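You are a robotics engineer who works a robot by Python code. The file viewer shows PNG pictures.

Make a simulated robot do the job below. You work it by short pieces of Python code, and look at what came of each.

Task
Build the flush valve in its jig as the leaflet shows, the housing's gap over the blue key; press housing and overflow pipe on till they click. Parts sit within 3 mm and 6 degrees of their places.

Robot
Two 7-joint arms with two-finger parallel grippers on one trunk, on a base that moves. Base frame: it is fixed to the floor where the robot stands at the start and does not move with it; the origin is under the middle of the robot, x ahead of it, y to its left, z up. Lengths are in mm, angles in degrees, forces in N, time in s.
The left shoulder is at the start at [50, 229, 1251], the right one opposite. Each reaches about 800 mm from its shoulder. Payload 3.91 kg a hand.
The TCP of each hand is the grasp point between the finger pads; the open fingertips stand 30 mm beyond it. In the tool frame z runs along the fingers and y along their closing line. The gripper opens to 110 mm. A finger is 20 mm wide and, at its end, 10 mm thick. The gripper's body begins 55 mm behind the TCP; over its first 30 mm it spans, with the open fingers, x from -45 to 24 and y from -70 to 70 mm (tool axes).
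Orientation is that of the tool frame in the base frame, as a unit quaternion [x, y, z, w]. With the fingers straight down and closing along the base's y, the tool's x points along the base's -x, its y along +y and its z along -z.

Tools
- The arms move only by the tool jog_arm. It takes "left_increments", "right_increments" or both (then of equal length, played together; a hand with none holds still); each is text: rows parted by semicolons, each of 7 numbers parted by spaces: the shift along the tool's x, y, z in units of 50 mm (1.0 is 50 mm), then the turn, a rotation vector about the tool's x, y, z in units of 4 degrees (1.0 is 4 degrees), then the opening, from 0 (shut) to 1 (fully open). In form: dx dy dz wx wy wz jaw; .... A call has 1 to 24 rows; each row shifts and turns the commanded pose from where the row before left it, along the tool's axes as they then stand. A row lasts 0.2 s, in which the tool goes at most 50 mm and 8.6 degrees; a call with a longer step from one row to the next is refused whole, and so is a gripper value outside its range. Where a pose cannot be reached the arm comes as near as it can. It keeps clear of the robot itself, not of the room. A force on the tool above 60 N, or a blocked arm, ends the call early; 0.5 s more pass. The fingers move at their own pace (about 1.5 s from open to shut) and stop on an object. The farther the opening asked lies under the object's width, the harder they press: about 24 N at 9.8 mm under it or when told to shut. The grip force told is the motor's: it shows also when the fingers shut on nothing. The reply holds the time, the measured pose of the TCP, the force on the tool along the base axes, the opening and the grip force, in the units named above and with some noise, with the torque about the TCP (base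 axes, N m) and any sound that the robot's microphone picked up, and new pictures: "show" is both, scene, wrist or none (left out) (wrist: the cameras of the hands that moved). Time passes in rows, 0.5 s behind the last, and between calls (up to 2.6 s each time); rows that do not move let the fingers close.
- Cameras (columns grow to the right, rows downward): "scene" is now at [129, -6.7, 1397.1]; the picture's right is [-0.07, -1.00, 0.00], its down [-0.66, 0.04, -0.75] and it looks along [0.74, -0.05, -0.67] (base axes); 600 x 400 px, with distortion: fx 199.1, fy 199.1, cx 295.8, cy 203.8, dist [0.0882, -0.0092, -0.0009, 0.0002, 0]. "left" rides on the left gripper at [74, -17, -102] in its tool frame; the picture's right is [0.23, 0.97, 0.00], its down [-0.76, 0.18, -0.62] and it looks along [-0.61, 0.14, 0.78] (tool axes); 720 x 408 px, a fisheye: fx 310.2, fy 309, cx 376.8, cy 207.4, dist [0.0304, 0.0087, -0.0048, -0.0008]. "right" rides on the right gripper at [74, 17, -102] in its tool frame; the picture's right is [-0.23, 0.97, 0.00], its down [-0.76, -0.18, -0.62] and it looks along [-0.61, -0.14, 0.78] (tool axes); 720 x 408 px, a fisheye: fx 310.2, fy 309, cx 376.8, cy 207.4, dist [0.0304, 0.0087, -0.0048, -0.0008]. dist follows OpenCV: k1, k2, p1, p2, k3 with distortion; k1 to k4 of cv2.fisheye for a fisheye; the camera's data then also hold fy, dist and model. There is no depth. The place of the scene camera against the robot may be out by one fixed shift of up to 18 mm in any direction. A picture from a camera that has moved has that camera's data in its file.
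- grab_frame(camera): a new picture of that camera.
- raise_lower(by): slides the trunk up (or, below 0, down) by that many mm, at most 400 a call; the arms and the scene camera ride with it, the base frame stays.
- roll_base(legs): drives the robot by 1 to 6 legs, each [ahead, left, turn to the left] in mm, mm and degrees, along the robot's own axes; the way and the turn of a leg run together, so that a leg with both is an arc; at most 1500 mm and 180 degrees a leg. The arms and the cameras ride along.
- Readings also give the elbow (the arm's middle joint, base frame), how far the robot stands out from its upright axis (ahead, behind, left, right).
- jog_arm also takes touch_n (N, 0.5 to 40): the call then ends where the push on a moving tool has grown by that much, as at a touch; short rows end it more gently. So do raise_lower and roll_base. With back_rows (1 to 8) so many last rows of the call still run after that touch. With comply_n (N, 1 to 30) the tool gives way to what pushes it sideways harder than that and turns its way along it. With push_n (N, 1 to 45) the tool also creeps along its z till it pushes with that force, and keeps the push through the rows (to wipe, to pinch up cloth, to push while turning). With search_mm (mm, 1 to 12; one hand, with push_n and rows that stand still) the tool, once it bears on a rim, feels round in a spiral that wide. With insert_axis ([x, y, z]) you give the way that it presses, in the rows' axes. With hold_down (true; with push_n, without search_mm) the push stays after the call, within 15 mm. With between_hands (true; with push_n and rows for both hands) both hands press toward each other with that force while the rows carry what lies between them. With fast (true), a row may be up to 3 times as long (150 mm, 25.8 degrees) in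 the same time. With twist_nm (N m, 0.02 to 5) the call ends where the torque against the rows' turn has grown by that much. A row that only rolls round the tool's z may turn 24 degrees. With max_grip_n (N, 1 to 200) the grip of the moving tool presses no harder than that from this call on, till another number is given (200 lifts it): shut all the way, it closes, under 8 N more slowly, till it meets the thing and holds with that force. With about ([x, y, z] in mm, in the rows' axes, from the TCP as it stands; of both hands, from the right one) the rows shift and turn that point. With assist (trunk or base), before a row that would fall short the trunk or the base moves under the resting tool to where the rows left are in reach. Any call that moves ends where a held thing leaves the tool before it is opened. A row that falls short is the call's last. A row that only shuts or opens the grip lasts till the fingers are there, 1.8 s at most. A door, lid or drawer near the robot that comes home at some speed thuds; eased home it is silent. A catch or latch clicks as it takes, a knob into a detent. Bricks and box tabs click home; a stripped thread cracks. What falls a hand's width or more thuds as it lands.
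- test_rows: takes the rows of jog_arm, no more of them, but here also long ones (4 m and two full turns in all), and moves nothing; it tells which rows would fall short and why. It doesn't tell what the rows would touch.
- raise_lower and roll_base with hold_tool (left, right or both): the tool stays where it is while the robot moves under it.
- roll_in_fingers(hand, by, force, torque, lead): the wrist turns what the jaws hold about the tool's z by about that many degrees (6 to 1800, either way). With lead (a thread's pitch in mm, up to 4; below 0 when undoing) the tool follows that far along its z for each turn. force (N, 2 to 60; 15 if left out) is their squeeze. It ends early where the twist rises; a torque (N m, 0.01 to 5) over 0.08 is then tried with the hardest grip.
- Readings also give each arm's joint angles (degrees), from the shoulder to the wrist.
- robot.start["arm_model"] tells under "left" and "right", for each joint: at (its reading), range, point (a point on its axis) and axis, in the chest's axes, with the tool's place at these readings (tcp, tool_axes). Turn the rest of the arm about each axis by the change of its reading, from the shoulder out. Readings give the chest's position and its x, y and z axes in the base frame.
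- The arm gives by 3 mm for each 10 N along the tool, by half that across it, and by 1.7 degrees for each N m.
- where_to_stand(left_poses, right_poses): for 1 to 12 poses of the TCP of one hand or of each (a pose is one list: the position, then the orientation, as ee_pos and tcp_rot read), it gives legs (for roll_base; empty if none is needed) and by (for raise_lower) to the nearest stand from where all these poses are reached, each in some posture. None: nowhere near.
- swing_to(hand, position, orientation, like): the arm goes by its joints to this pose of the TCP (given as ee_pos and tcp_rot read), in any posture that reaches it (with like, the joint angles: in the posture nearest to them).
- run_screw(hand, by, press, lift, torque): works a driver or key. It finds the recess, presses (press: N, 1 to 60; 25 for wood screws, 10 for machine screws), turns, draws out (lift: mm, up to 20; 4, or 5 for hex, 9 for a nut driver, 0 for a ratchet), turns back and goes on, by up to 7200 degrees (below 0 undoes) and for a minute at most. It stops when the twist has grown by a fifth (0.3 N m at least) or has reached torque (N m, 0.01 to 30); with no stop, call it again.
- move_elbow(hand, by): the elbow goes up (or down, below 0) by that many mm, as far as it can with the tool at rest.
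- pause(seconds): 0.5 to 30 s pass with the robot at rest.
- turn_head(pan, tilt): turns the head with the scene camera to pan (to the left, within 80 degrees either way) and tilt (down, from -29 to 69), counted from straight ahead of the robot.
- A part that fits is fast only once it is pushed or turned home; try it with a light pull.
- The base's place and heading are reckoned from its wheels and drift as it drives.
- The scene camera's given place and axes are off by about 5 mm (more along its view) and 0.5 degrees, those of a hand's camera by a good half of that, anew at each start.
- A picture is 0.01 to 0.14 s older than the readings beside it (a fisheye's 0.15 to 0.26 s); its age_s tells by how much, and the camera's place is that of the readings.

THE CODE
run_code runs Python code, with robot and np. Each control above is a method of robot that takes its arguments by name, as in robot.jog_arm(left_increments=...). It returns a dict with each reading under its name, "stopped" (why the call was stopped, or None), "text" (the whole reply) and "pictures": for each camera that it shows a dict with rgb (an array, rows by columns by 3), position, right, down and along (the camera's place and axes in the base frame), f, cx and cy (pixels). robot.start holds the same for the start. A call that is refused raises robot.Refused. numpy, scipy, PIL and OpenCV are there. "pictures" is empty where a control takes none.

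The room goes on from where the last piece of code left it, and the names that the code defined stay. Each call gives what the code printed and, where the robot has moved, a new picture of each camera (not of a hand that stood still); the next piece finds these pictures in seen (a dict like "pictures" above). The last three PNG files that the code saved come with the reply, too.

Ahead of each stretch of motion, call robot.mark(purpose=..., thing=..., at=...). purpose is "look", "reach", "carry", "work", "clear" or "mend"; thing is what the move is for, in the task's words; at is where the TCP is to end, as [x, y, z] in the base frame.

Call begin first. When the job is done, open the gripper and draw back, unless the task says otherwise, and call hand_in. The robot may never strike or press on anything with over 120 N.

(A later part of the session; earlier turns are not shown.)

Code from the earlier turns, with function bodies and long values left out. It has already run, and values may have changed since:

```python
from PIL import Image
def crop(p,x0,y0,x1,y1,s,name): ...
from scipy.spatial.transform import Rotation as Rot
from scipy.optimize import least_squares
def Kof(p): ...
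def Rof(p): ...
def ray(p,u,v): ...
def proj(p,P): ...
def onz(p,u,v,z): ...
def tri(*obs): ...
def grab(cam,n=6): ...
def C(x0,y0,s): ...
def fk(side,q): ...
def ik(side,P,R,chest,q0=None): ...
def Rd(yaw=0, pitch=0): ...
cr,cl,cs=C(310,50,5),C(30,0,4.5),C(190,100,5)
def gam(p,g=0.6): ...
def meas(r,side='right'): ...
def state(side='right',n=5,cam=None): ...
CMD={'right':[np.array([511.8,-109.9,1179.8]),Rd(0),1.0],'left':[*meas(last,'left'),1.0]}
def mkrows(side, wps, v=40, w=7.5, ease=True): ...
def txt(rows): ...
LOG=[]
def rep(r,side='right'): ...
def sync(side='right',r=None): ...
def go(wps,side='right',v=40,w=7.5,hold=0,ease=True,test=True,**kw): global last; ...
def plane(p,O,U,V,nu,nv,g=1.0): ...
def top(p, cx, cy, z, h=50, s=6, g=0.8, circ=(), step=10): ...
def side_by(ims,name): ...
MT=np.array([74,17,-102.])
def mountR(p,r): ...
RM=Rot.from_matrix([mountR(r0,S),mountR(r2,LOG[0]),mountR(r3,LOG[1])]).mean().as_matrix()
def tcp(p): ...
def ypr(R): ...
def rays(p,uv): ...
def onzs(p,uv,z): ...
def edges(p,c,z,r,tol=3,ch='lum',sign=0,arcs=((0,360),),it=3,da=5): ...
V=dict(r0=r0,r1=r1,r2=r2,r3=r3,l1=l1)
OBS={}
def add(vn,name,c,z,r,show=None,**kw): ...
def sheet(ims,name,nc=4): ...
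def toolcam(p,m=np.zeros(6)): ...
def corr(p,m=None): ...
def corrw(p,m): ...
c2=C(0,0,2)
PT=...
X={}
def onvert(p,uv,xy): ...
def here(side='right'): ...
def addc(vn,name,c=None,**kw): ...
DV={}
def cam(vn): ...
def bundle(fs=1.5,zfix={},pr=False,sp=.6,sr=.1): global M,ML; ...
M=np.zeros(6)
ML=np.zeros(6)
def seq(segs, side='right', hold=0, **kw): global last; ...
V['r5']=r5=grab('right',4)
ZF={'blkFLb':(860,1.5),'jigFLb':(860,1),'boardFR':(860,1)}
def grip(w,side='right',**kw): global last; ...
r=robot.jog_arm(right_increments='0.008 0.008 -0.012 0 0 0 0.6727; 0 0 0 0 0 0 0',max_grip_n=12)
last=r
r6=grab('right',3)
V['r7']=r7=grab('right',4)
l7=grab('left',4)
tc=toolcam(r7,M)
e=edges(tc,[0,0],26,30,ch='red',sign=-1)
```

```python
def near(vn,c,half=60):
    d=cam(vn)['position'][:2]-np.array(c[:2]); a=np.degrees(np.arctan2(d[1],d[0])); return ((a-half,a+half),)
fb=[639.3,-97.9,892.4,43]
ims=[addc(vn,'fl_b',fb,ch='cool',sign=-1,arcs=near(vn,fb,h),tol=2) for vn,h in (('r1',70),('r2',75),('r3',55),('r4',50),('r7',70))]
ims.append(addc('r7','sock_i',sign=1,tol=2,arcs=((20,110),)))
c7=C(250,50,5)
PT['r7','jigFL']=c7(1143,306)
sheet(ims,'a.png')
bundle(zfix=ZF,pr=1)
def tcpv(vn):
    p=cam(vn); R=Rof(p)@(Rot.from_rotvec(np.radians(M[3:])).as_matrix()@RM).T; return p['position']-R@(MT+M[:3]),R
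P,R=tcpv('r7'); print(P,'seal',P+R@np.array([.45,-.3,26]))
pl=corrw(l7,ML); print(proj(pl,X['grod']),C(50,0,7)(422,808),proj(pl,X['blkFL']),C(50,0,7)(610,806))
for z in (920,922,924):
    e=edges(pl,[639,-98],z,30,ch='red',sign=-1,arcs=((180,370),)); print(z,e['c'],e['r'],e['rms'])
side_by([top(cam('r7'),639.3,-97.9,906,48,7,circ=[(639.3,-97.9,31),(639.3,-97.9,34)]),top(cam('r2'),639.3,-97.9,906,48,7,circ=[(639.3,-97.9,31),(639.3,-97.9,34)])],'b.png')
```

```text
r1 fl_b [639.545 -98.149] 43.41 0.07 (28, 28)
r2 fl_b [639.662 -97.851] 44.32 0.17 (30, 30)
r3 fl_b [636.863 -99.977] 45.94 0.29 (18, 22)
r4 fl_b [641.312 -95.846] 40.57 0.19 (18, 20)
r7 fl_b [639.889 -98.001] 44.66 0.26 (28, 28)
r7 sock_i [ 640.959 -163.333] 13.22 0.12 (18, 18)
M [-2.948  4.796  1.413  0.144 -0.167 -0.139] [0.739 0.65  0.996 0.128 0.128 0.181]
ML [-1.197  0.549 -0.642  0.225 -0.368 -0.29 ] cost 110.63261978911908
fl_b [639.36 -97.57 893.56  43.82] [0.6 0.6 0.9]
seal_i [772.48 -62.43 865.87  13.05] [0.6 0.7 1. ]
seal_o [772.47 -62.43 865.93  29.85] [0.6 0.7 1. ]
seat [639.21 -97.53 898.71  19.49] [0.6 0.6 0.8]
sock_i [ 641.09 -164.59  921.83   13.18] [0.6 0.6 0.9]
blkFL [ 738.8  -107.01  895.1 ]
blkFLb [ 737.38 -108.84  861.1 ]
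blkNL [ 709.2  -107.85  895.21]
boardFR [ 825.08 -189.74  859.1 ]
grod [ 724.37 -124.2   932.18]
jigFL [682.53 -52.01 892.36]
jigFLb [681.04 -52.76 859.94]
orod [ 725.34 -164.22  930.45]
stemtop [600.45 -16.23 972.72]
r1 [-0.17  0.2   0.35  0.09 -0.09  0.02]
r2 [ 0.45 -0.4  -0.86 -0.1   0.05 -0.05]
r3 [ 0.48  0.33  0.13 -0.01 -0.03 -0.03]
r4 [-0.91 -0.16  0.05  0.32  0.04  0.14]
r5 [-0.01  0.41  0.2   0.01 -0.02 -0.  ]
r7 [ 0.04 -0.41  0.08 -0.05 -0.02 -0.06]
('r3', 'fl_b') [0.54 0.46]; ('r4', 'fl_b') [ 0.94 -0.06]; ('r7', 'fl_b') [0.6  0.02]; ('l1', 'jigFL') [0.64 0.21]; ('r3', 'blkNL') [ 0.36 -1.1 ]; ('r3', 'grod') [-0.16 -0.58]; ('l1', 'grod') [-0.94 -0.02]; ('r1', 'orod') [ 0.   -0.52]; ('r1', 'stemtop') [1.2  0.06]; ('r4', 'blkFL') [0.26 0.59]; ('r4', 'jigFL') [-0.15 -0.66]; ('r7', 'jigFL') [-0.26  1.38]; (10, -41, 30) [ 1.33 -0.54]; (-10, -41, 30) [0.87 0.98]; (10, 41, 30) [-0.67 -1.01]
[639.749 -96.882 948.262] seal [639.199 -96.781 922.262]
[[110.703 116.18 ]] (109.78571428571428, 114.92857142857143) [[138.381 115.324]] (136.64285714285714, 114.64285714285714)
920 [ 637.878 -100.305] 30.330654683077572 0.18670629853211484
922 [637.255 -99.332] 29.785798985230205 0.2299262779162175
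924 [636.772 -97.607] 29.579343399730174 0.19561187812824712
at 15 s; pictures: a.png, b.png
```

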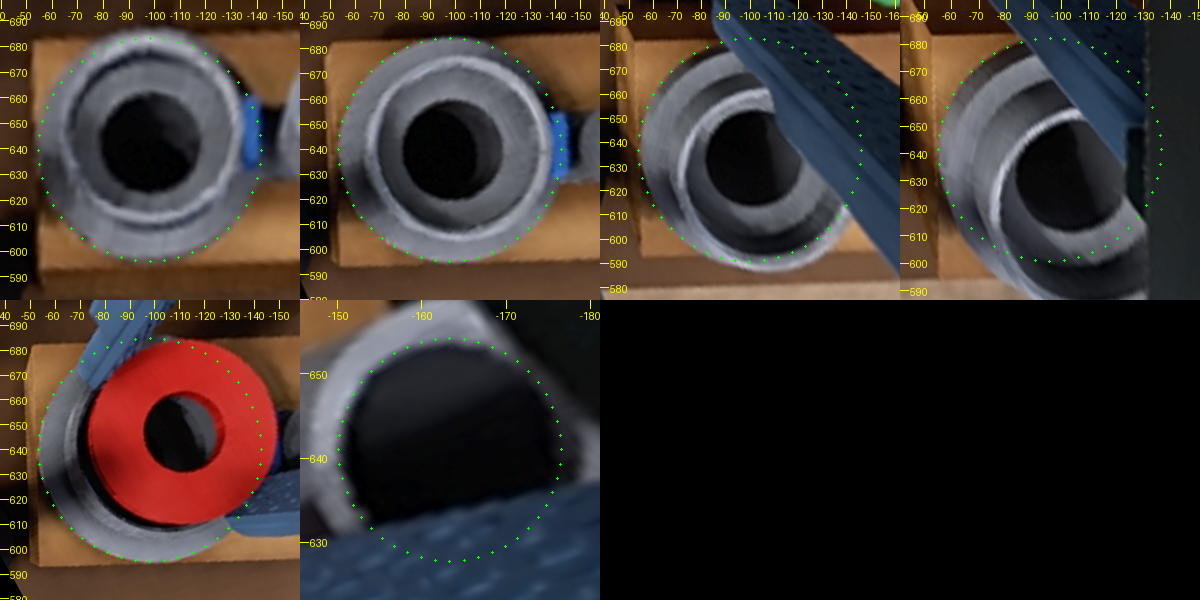

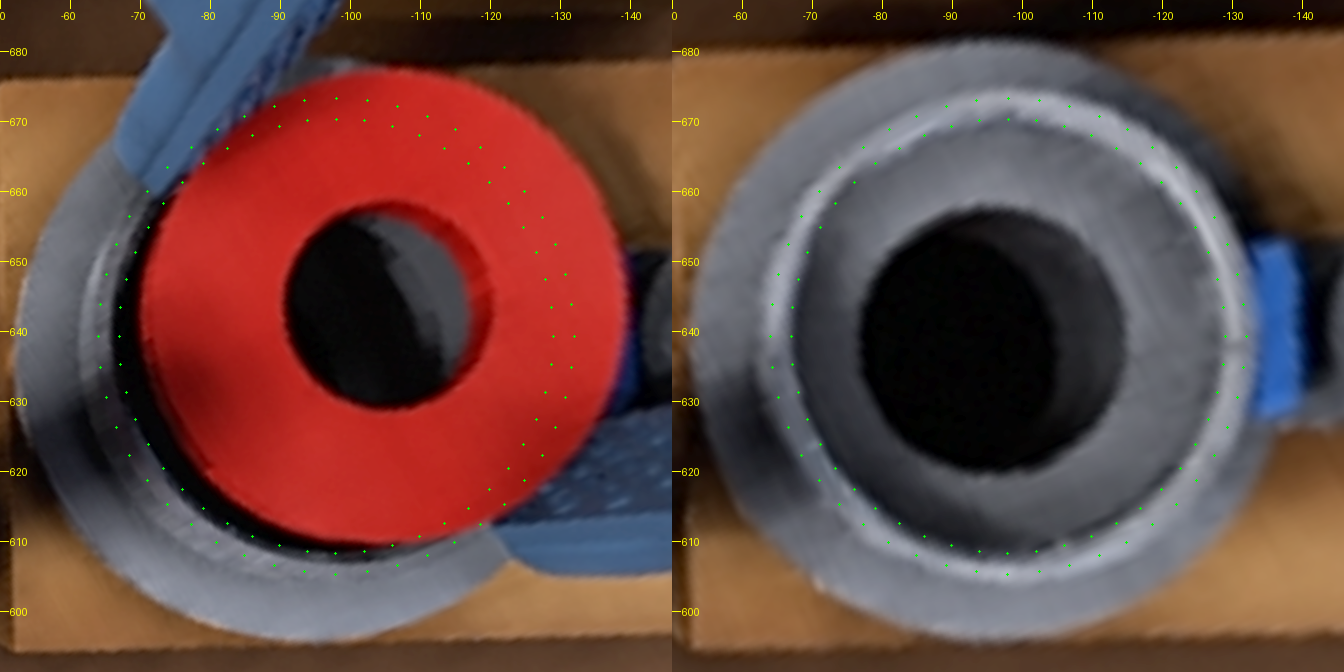

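```python
for k in (('r3','fl_b'),('r4','fl_b')): del OBS[k]
seq([([639.5,-98.5,940],None,None,4),([639.5,-98.5,930],None,None,1.0)],touch_n=2.5)
here()
V['r8']=r8=grab('right',4)
tc=toolcam(r8,M)
e=edges(tc,[0,0],26,30,ch='red',sign=-1); print(e['c'],e['r'],e['rms'])
crop(gam(r8,.7),250,50,500,250,5,'a.png')
top(tc,0,0,30,55,8,g=.6,circ=[(0.45,-.3,30),(0.45,-.3,35)]).save('b.png')
```

```text
t 17.1 stop stopped in row 7 (right hand): the force on the tool changed by as much as was asked; the commanded pose now lies on the row's line, as far along as the tool got | pos [638.6 -98.6 938.8] ypr [-45.13   0.     0.  ] F [-0.2, 0.4, 0.0] T [0.02, -0.03, -0.03] w 59.8 gf 10.8 q [74.5, 42.6, -93.0, 104.7, -104.7, 80.0, -71.2] chest [207.1, 69.3, 1250.0]
    right joints allow a turn about the tool's z of: [250.0, -100.0]
    stopped in row 7 (right hand): the force on the tool changed by as much as was asked; the commanded pose now lies on the row's line, as far along as the tool got
tcp(cam) [639.62 -98.72 938.97] [-45.17   0.02   0.02] cmd [639.5 -98.5 930. ] [-45.   0.   0.]
[ 0.461 -0.357] 30.06830243467029 0.2440404951654383
at 17 s; pictures: scene, right, a.png, b.png
```

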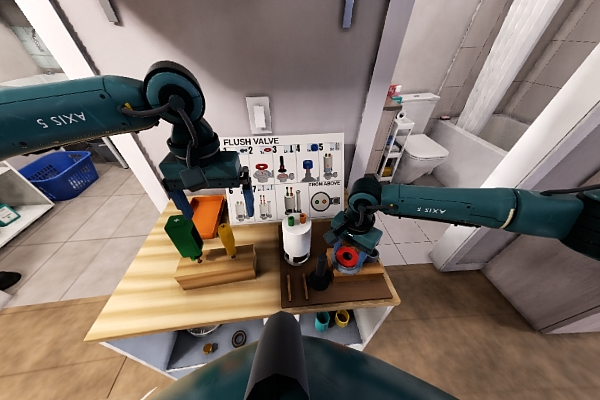

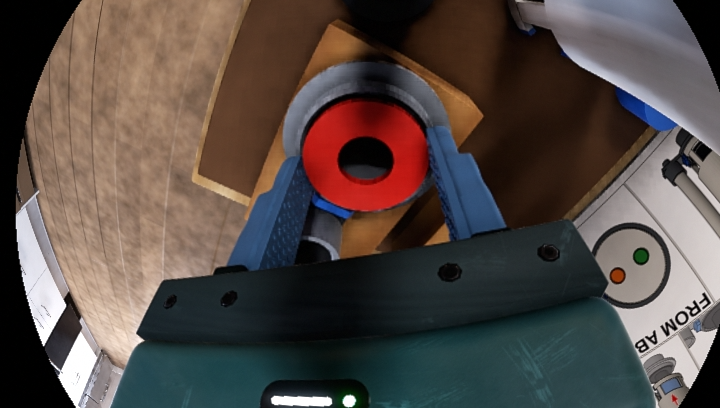

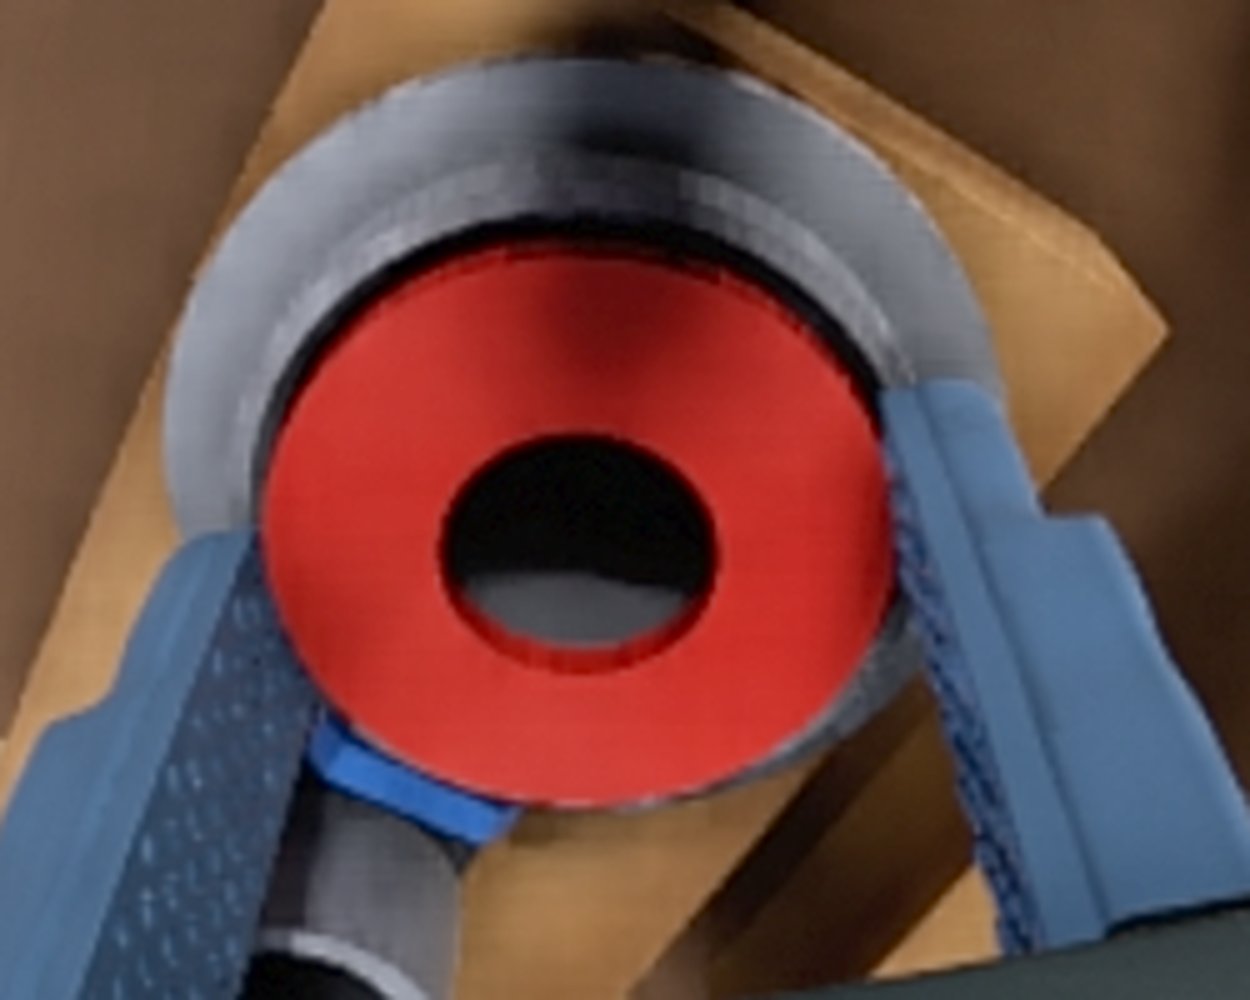

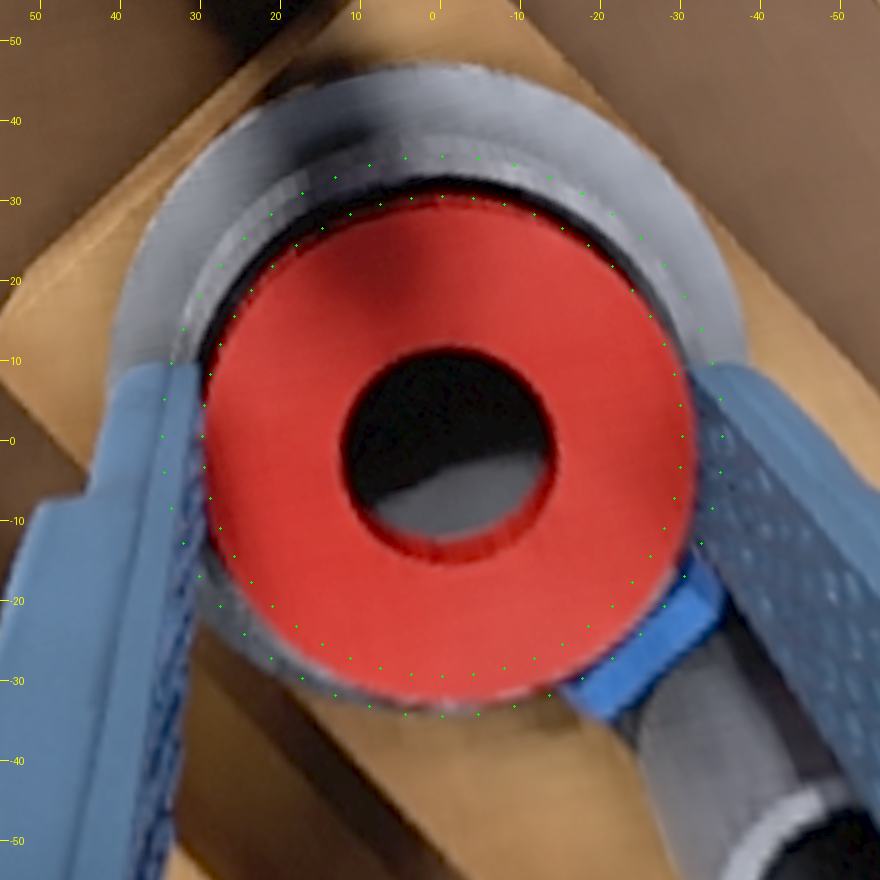

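```python
CMD['right'][0]=np.array([639.5,-98.5,938.5])
for z in (30,30.7,31.4):
    e=edges(tc,[1,0],z,32,sign=1,tol=1.2,arcs=((-60,65),),it=2); print(z,e['c'],e['r'],e['rms'])
    Q=onzs(tc,e['uv'],z)
    e2=edges(tc,[1,0],z,35,ch='cool',sign=-1,tol=1.2,arcs=((170,200),),it=1); Q2=onzs(tc,e2['uv'],z)
    s=least_squares(lambda x:np.r_[np.hypot(Q[:,0]-x[0],Q[:,1]-x[1])-x[2],np.hypot(Q2[:,0]-x[0],Q2[:,1]-x[1])-x[2]-3.2],[0,0,31]); print(s.x)
addc('r8','fl_b',ch='cool',sign=-1,arcs=((30,95),(135,225)),tol=2);addc('r7','fl_b',ch='cool',sign=-1,arcs=((30,95),(135,225)),tol=2)
addc('r8','sock_i',sign=1,tol=2,arcs=((30,100),))
PT['r8','jigFL']=c7(1168,329)
```

```text
30 [1.105 0.004] 32.24957913719325 0.09559257997727386
[ 0.749 -0.021 32.533]
30.7 [ 0.833 -0.108] 32.33179344803992 0.11220487409106228
[ 0.557 -0.114 32.546]
31.4 [ 0.434 -0.221] 32.534317319434194 0.11570782731344016
[ 0.734 -0.152 32.271]
r8 fl_b [ 639.821 -100.007] 44.99 0.27 (29, 31)
r7 fl_b [640.112 -98.618] 45.17 0.23 (28, 31)
r8 sock_i [ 640.592 -164.238] 12.82 0.08 (14, 14)
at 17 s; pictures: none, as the robot has not moved
```

```python
robot.mark(purpose="clear",thing="red seal",at=[639,-98,939])
grip(68)
V['r9']=r9=grab('right',4); here()
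for z in (34,35,36,37,38):
    e=edges(tc,[0,0],z,30,ch='red',sign=-1,arcs=((120,240),)); e2=edges(tc,[0,0],z,13,ch='red',sign=1,arcs=((-80,100),)); print(z,e['c'],e['r'],e['rms'],e2['c'],e2['r'])
crop(gam(r9,.7),250,50,500,250,5,'a.png')
```

```text
t 17.6 stop None | pos [638.6 -98.6 938.8] ypr [-45.13   0.     0.  ] F [-0.2, -0.4, 0.3] T [0.0, -0.01, -0.01] w 67.7 gf 0.1 q [74.5, 42.6, -93.0, 104.7, -104.7, 80.0, -71.1] chest [207.1, 69.3, 1250.1]
    left_mean force: [-0.18, -0.22, 0.37]
    right_mean force: [-0.13, 0.41, 0.49]
    right joints allow a turn about the tool's z of: [250.0, -100.0]
tcp(cam) [639.63 -98.71 938.97] [-45.16   0.02   0.02] cmd [639.5 -98.5 938.5] [-45.   0.   0.]
34 [-12.567   4.168] 21.85284270430376 0.3956357918866182 [-3.994 -1.653] 13.868436175311082
35 [-8.859  3.634] 25.229802481539355 0.24874253127646068 [-4.545 -1.827] 13.964540742859135
36 [-8.625  3.403] 25.97927104576567 0.15468989407514544 [-5.144 -2.016] 14.106220499968076
37 [-2.088  3.147] 31.02400848363606 0.31433626837841816 [-5.684 -2.161] 14.196544659259771
38 [-1.113  1.796] 32.23227948606785 0.3083367531289036 [-6.168 -2.289] 14.220594145118426
at 18 s; pictures: scene, right, a.png
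```

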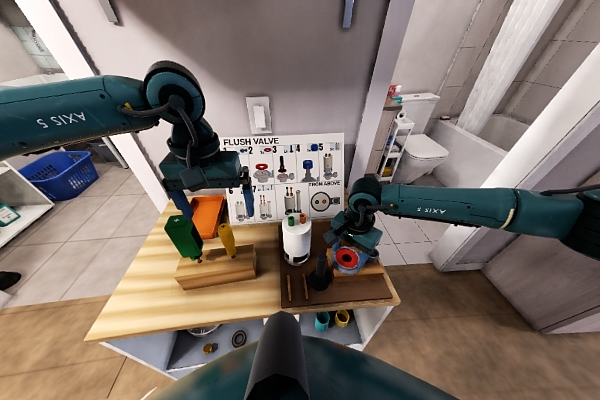

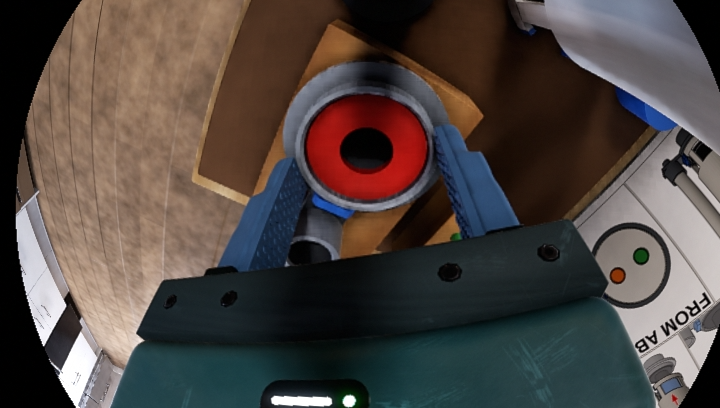

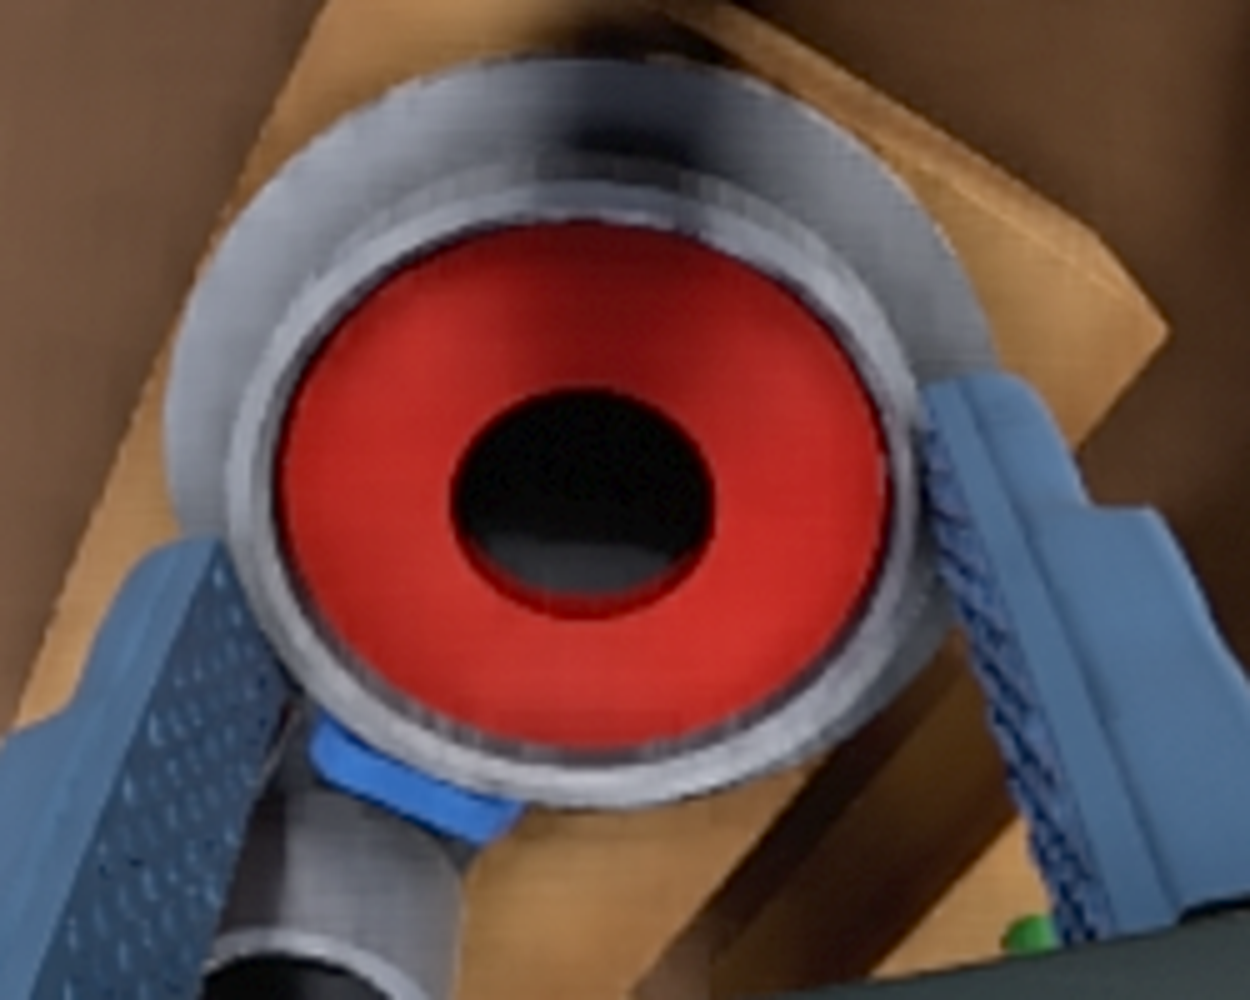

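```python
tc=toolcam(r9,M)
for z in (35,36,37):
    e=edges(tc,[0,0],z,30,ch='red',sign=-1,arcs=((100,290),)); e2=edges(tc,[0,0],z,13,ch='red',sign=1,arcs=((-80,100),)); print(z,e['c'],e['r'],e['rms'],e2['c'],e2['r'])
ims=[]
for vn in ('r1','r3','l1'):
    p=cam(vn); c=np.array([600.5,-16.4]); d=c-p['position'][:2]; d/=np.linalg.norm(d); u=np.array([d[1],-d[0],0])
    ims.append(plane(p,np.r_[c,1000]-u*45,u/5,[0,0,-.2],450,900,.45))
side_by(ims,'a.png')
side_by([top(cam(vn),775,35,890,55,4.5) for vn in ('r2','r7','r1')],'b.png')
```

```text
35 [ 0.951 -0.03 ] 29.84183440971191 0.04182723958102714 [ 0.778 -0.029] 13.101432636657313
36 [ 0.44  -0.191] 30.060242268665284 0.04541715143487112 [ 0.251 -0.198] 13.203573790998044
37 [-0.071 -0.353] 30.288000758513636 0.04541288952489885 [-0.258 -0.355] 13.297995765659369
at 18 s; pictures: a.png, b.png
```

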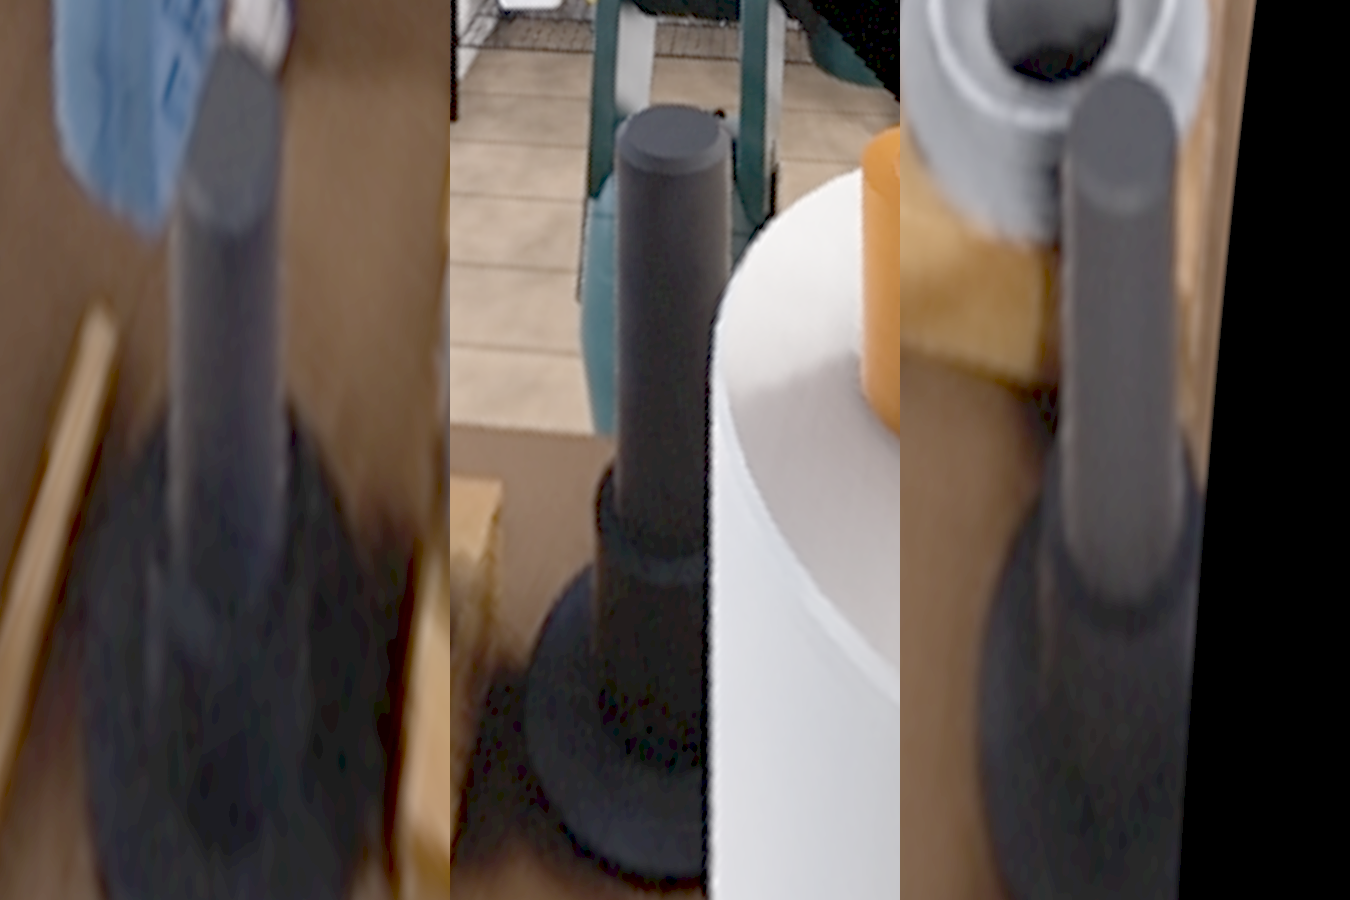

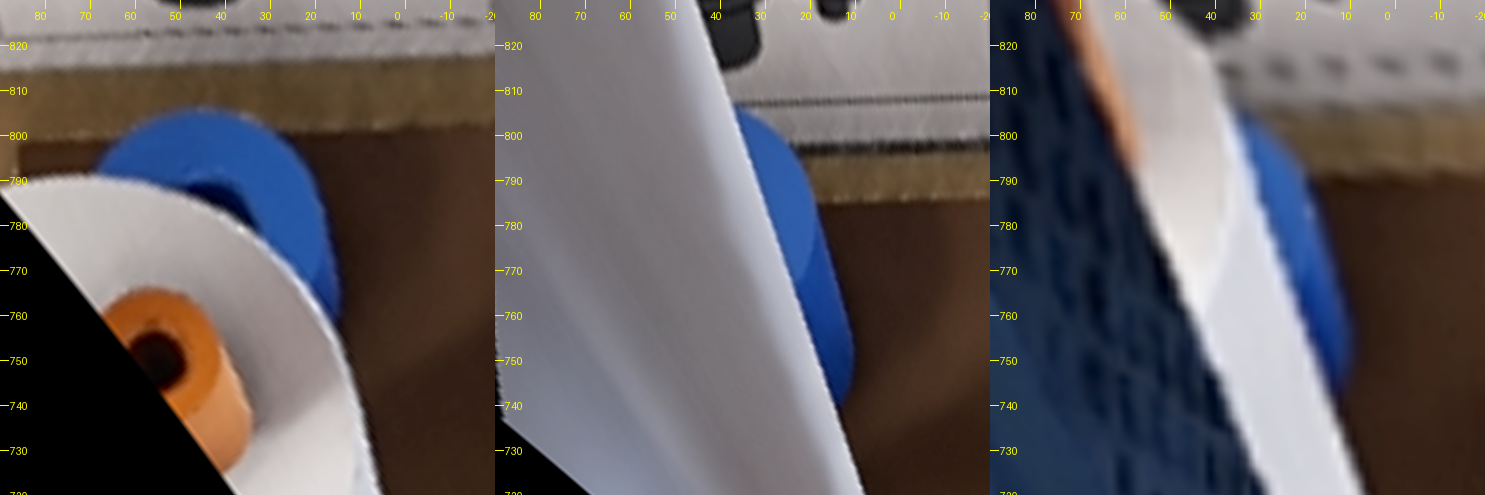

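```python
print('osock',tri((cam('l1'),*cl(585,646)),(cam('r2'),*c2(1066,7)),(cam('r3'),*c2(76,196))))
ims=[]
for z in (1010,1015,1020):
    pts=[onz(cam('l1'),*cl(*a),z)[:2] for a in ((543,520),(600,418),(670,397),(800,452),(872,600),(650,722),(715,752))]
    pts2=[onz(cam('r2'),*c2(*a),z)[:2] for a in ((980,52),(1050,78),(1110,62),(1150,10))]
    pts3=[onz(cam('r3'),*c2(*a),z)[:2] for a in ((100,250),(170,276),(240,235),(276,120),(264,10))]
    for q in (pts,pts2,pts3,pts+pts2+pts3):
        Q=np.array(q); s=least_squares(lambda x:np.hypot(Q[:,0]-x[0],Q[:,1]-x[1])-x[2],[690,40,40]); print(z,s.x.round(1),np.std(s.fun).round(2))
```

```text
osock (array([ 693.2,   23.2, 1024.4]), array([0.1, 0.6, 0.5]))
1010 [685.1  42.4  38.1] 0.38
1010 [687.6  36.2  36.5] 0.15
1010 [697.4  35.7  35.6] 0.21
1010 [688.2  40.9  39.5] 3.79
1015 [682.2  45.6  37.3] 0.37
1015 [685.8  34.8  35.5] 0.14
1015 [703.7  33.9  33.3] 0.19
1015 [687.3  42.5  40.2] 6.44
1020 [679.3  48.7  36.4] 0.36
1020 [684.   33.3  34.5] 0.14
1020 [710.   32.1  30.9] 0.18
1020 [686.2  43.5  41.2] 8.9
at 18 s; pictures: none, as the robot has not moved
```

```python
robot.mark(purpose="reach",thing="black piston",at=[600,-16,965])
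go([([638,-96,985],Rd(-43),64),([626,-68,1018],Rd(-37),54),([604,-24,1022],Rd(-30),46),([600.5,-16.4,1006],Rd(-29),46)],v=35)
here()
V['r10']=r10=grab('right',4)
crop(gam(r10,.55),230,0,560,250,4,'a.png')
top(cam('r10'),600.5,-16.4,972.6,25,12,g=.45,circ=[(600.5,-16.4,9.5)]).save('b.png')
```

```text
t 19.2 stop None | pos [ 599.4  -15.7 1005.2] ypr [-29.07  -0.03  -0.11] F [0.0, 0.0, -0.1] T [0.0, 0.0, -0.01] w 45.7 gf 0.0 q [80.6, 32.4, -89.8, 112.3, -99.3, 88.7, -70.8] chest [207.2, 69.1, 1250.1]
    right joints allow a turn about the tool's z of: [250.0, -100.0]
tcp(cam) [ 599.1   -16.2  1005.13] [-29.16  -0.09  -0.08] cmd [ 600.5  -16.4 1006. ] [-29.   0.   0.]
at 19 s; pictures: scene, right, a.png, b.png
```

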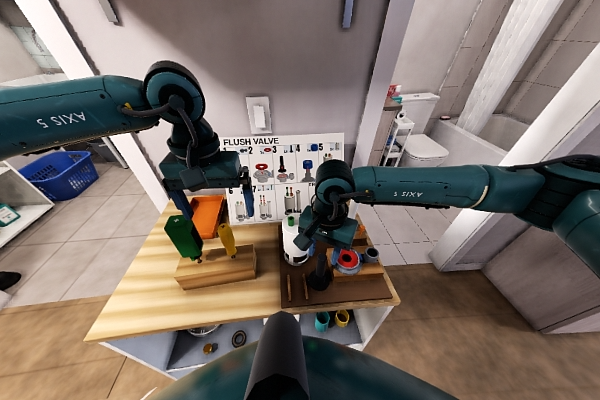

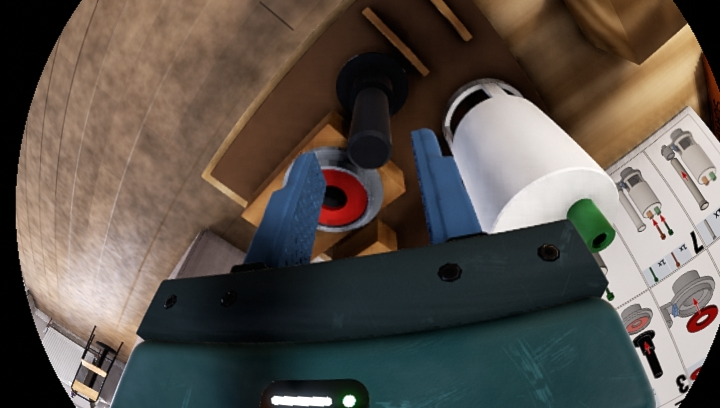

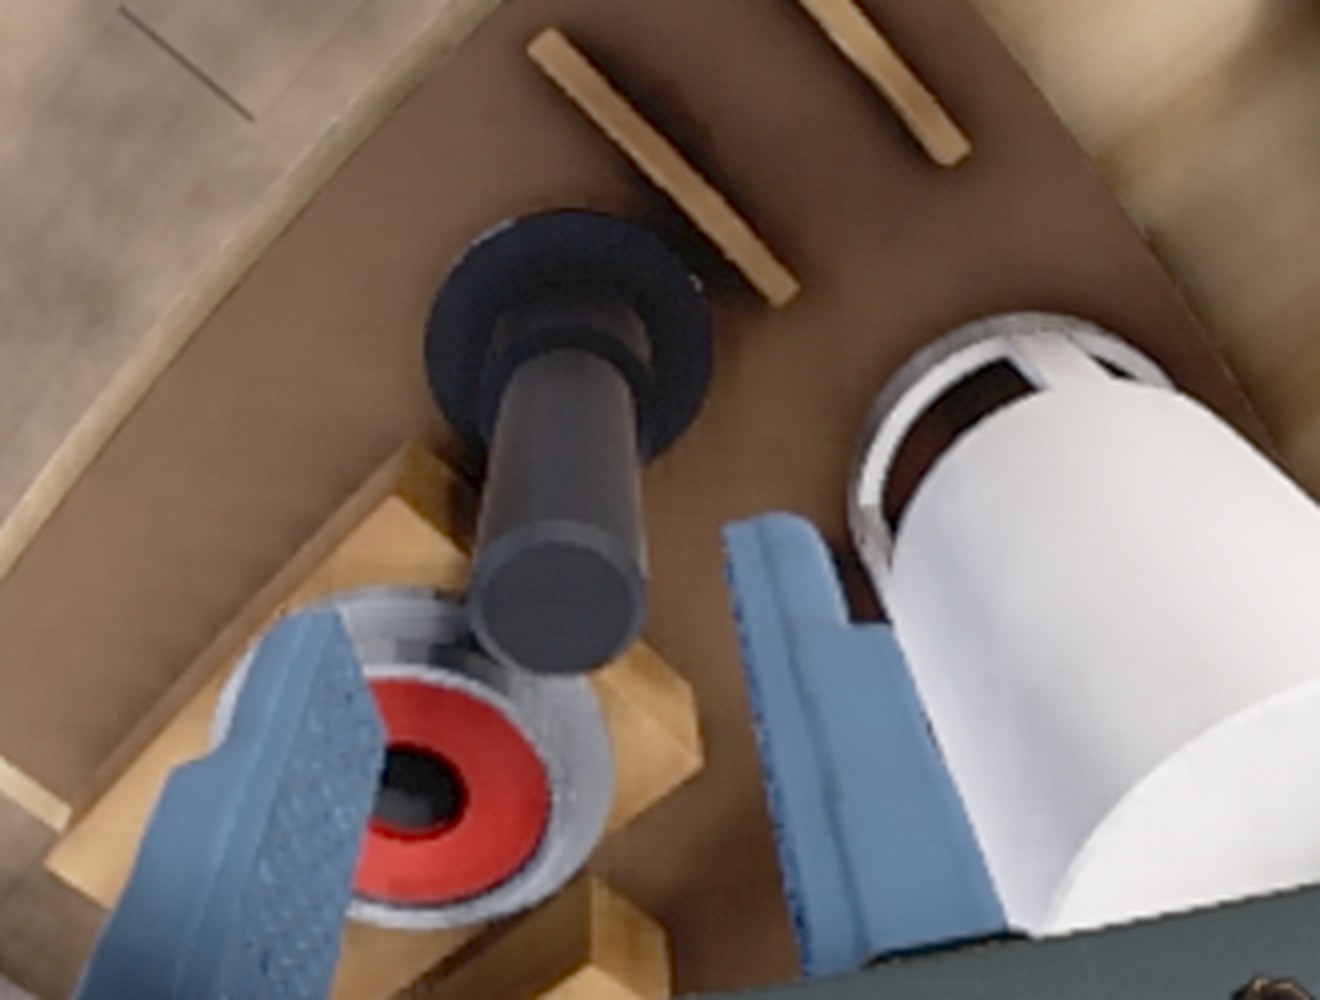

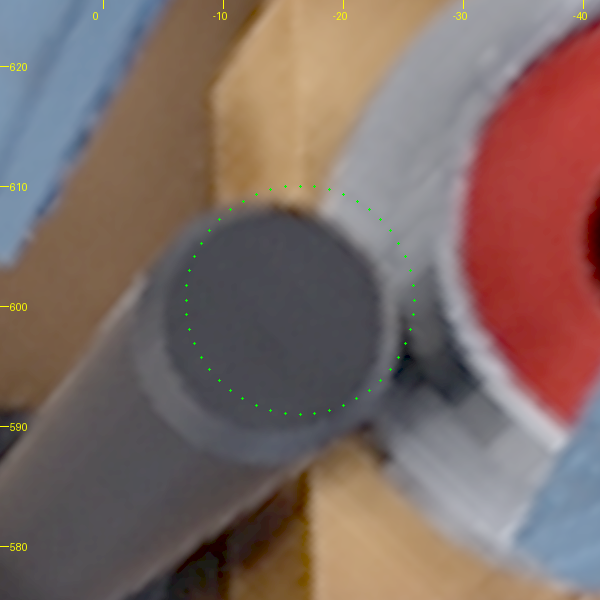

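```python
c10=C(230,0,4)
PT['r10','stemtop']=c10(558,607); PT['r10','jigFL']=c10(705,763); PT['r10','blkNL']=c10(594,959)
ims=[addc('r10','fl_b',ch='cool',sign=-1,arcs=((20,70),),tol=2)]; del OBS['r10','fl_b']
ims.append(addc('r10','seal2_i',[639.3,-97.7,903,13.1],ch='red',sign=1,arcs=((-20,160),)))
ims.append(addc('r9','seal2_i',[639.3,-97.7,903,13.1],ch='red',sign=1,arcs=((40,220),)))
bundle(zfix=ZF,pr=1)
e=edges(cam('r10'),[600.5,-16.4],860,29,ch='cool',sign=-1,arcs=((70,220),)); print(e['c'],e['r'],e['rms'])
P,R=tcpv('r10'); print('tcp',P)
O=np.array([995,272,1110.]);U=(np.array([1010,-150,1110.])-O)/1200;VV=(np.array([838,268,850.])-O)/860
Image.fromarray(plane(cam('r10'),O,U,VV,800,900)).save('a.png')
```

```text
r10 fl_b [633.308 -99.256] 48.76 0.04 (10, 10)
r10 seal2_i [635.892 -93.795] 12.67 0.12 (35, 36)
r9 seal2_i [639.308 -98.642] 13.21 0.07 (36, 36)
M [-2.298  4.509  1.164  0.078 -0.319 -0.115] [0.72  0.636 0.989 0.113 0.121 0.175]
ML [-0.818  1.112  0.121  0.229 -0.249 -0.358] cost 95.78364646608176
fl_b [638.74 -97.76 896.99  44.03] [0.6 0.6 1. ]
seal2_i [638.97 -98.43 903.22  13.16] [1.4 2.1 3.4]
seal_i [772.33 -62.49 865.72  13.1 ] [0.6 0.6 0.9]
seal_o [772.32 -62.51 865.79  29.96] [0.6 0.6 0.9]
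seat [638.74 -97.56 898.57  19.64] [0.5 0.5 0.8]
sock_i [ 640.54 -164.7   921.9    13.12] [0.5 0.5 0.9]
blkFL [ 738.44 -107.11  895.05]
blkFLb [ 737.16 -108.82  861.37]
blkNL [ 708.67 -107.94  894.97]
boardFR [ 825.07 -190.14  859.04]
grod [ 724.02 -124.36  932.12]
jigFL [682.03 -51.88 891.97]
jigFLb [680.78 -52.64 859.77]
orod [ 724.98 -164.46  930.37]
stemtop [600.24 -16.21 972.84]
r1 [-0.26  0.14  0.07  0.08  0.02  0.01]
r10 [ 0.46 -0.47  1.43 -0.47 -0.4  -0.03]
r2 [ 0.08 -0.44 -0.86 -0.08  0.11 -0.03]
r3 [ 0.4   0.15  0.11  0.05 -0.02  0.01]
r4 [-0.75  0.34 -0.4   0.08  0.03  0.02]
r5 [ 0.08  0.29  0.14  0.01 -0.02 -0.  ]
r7 [-0.09 -0.88 -0.25 -0.01 -0.01 -0.06]
r8 [ 0.02  0.51  0.48  0.03 -0.01  0.04]
r9 [-0.01  0.08 -0.09  0.01  0.    0.  ]
('r8', 'fl_b') [ 0.51 -0.05]; ('r3', 'jigFL') [-0.51 -0.15]; ('l1', 'jigFL') [0.82 0.06]; ('r3', 'blkNL') [ 0.12 -1.19]; ('r3', 'grod') [-0.16 -0.59]; ('r2', 'grod') [0.13 0.51]; ('l1', 'grod') [-0.99 -0.03]; ('r1', 'orod') [-0.03 -0.51]; ('r1', 'stemtop') [1.33 0.24]; ('r4', 'blkFL') [0.46 0.57]; ('r10', 'jigFL') [-0.22  0.62]; (10, -41, 30) [ 2.04 -0.4 ]; (-10, -41, 30) [1.54 0.98]; (10, 41, 30) [-0.44 -0.87]
[601.077 -18.118] 28.841634787145537 0.3013514608752502
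tcp [ 600.231  -17.516 1007.369]
at 19 s; pictures: a.png
```

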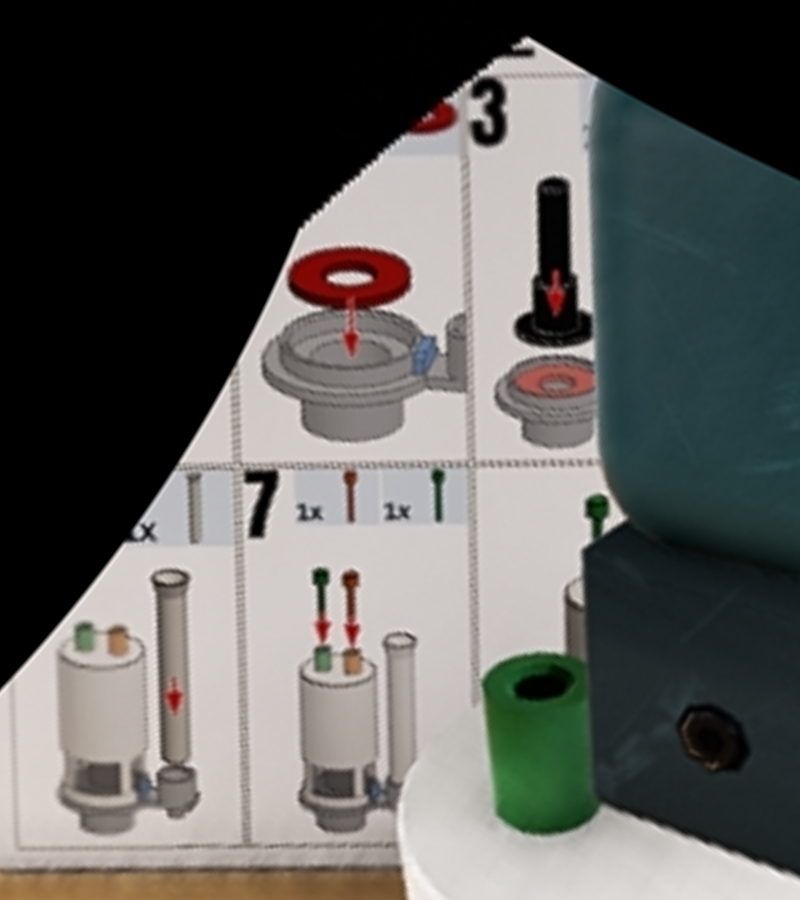

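```python
r10b=grab('right',4); print(tcp(r10b)[0],ypr(tcp(r10b)[1]),r10b['age_s'])
for p in (r10,r10b,seen['right']):
    e=edges(corr(p),[637,-96],903,13.1,ch='red',sign=1,arcs=((40,220),)); e2=edges(corr(p),[637,-96],903,30,ch='red',sign=-1,arcs=((-60,60),)); print(e['c'],e['r'],e2['c'],e2['r'])
side_by([top(corr(r10b),600.5,-16.4,972.6,25,12,g=.45,circ=[(600.5,-16.4,9.5)]),top(corr(r10b),639,-98,903,50,6,circ=[(639,-98,13),(639,-98,30)])],'b.png')
```

```text
[ 599.099  -16.202 1005.134] [-29.16  -0.09  -0.08] 0.224
[635.912 -94.393] 12.94034587080004 [636.154 -94.353] 29.4039044591089
[635.963 -94.144] 12.72432783619391 [636.019 -94.344] 29.50599967030935
[635.884 -94.384] 12.913544738106186 [636.071 -94.363] 29.46726799300104
at 19 s; pictures: b.png
```

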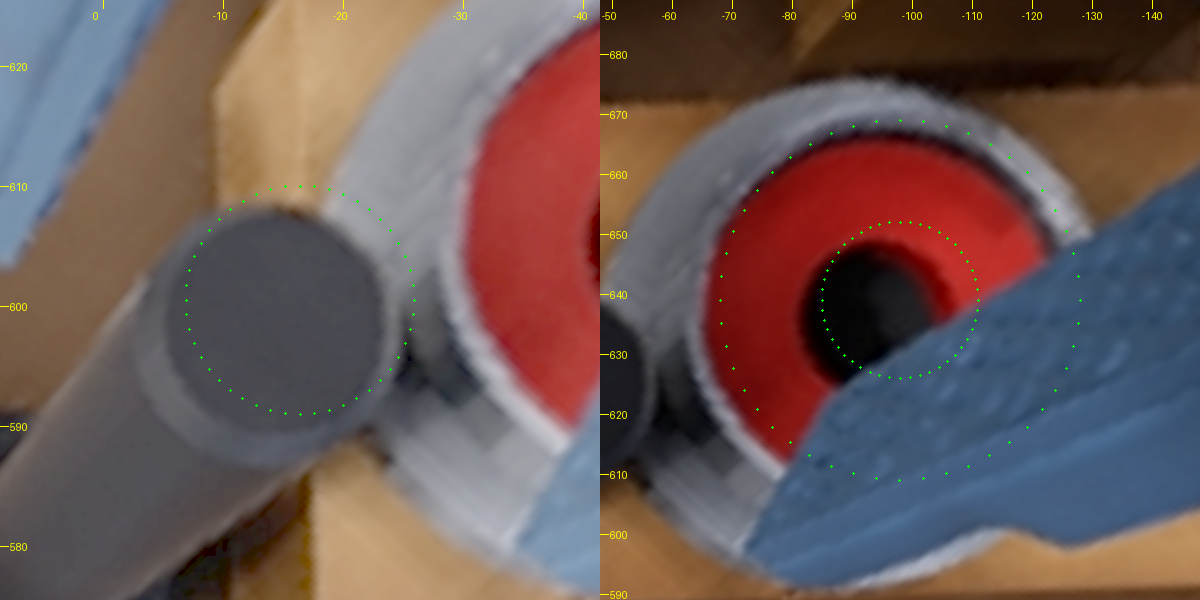

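```python
r=robot.pause(seconds=0.5); rep(r)
r10b=grab('right',4); print(tcp(r10b)[0],ypr(tcp(r10b)[1]),r10b['age_s'])
for p in (r10b,):
    e=edges(corr(p),[637,-96],903,13.1,ch='red',sign=1,arcs=((40,220),)); e2=edges(corr(p),[637,-96],903,30,ch='red',sign=-1,arcs=((-60,60),)); print(e['c'],e['r'],e2['c'],e2['r'])
side_by([top(corr(r10b),600.5,-16.4,972.6,25,12,g=.45,circ=[(600.5,-16.4,9.5)]),top(corr(r10b),639,-98,903,50,6,circ=[(639,-98,13),(639,-98,30)])],'b.png')
```

```text
t 19.7 stop None | pos [ 599.4  -15.6 1005.4] ypr [-29.07   0.     0.  ] F [0.4, 0.8, -0.2] T [0.01, 0.01, 0.02] w 45.7 gf 0.1 q [80.6, 32.4, -89.8, 112.3, -99.2, 88.6, -70.8] chest [207.1, 69.3, 1250.1]
    left_mean force: [0.35, 0.05, -0.01]
    right_mean force: [0.28, -0.09, -0.26]
[ 599.085  -15.978 1005.364] [-29.17  -0.05  -0.01] 0.201
[ 639.158 -102.388] 17.279276923311865 [638.964 -97.835] 29.86140625997381
at 20 s; pictures: scene, b.png
```

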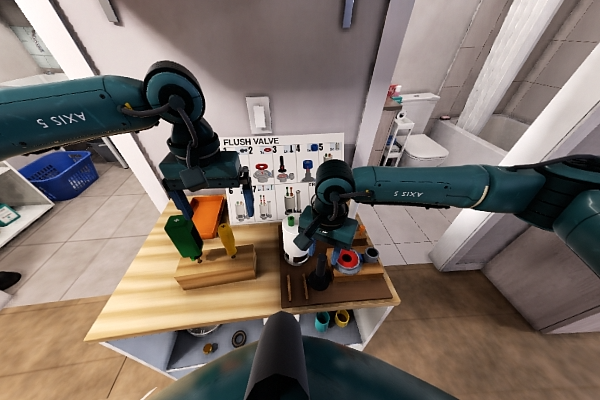

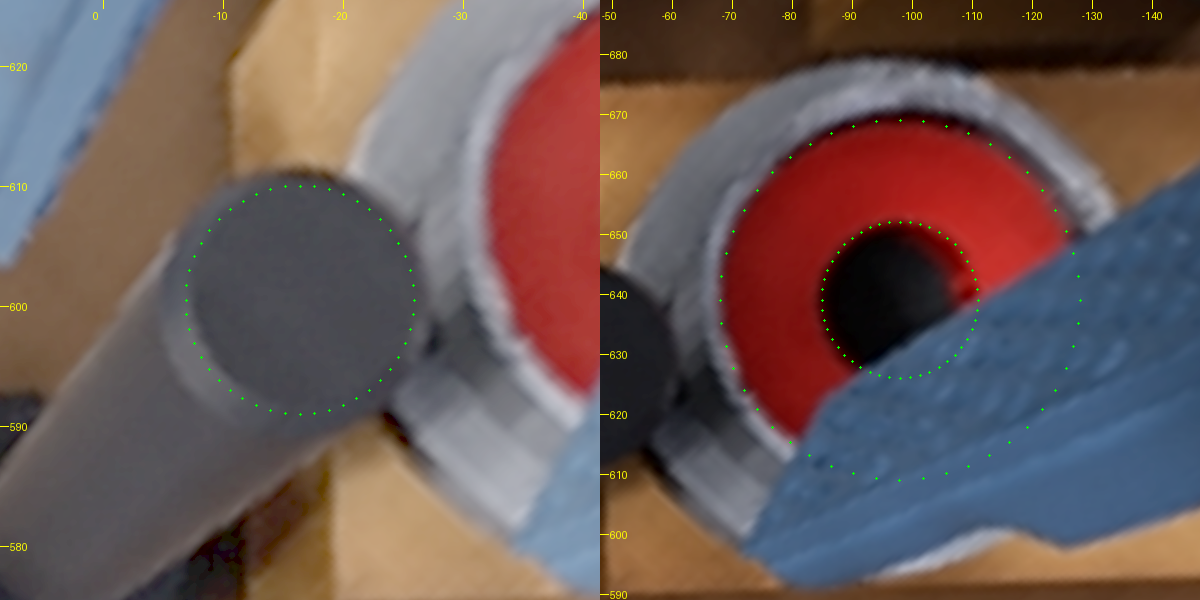

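```python
V['r10']=r10b; DV.pop('r10')
for k in [k for k in PT if k[0]=='r10']: del PT[k]
addc('r10','seal2_i',[639.3,-97.7,903,13.1],ch='red',sign=1,tol=1.5,arcs=((20,150),))
addc('r10','seal2_o',[639.3,-97.7,903,30],ch='red',sign=-1,tol=1.5,arcs=((-60,60),))
addc('r9','seal2_o',[639.3,-98.3,903,30],ch='red',sign=-1,tol=1.5,arcs=((-150,30),))
crop(gam(r10b,.55),230,0,560,250,4,'a.png')
e=edges(cam('r10'),[600.5,-16.4],860,29,ch='cool',sign=-1,arcs=((70,220),)); print(e['c'],e['r'],e['rms'])
```

```text
r10 seal2_i [638.664 -97.566] 12.87 0.09 (26, 26)
r10 seal2_o [638.938 -97.816] 29.89 0.06 (24, 24)
r9 seal2_o [638.998 -98.589] 30.17 0.06 (36, 36)
[601.094 -16.987] 29.326225454637818 0.2182471322118628
at 20 s; pictures: a.png
```

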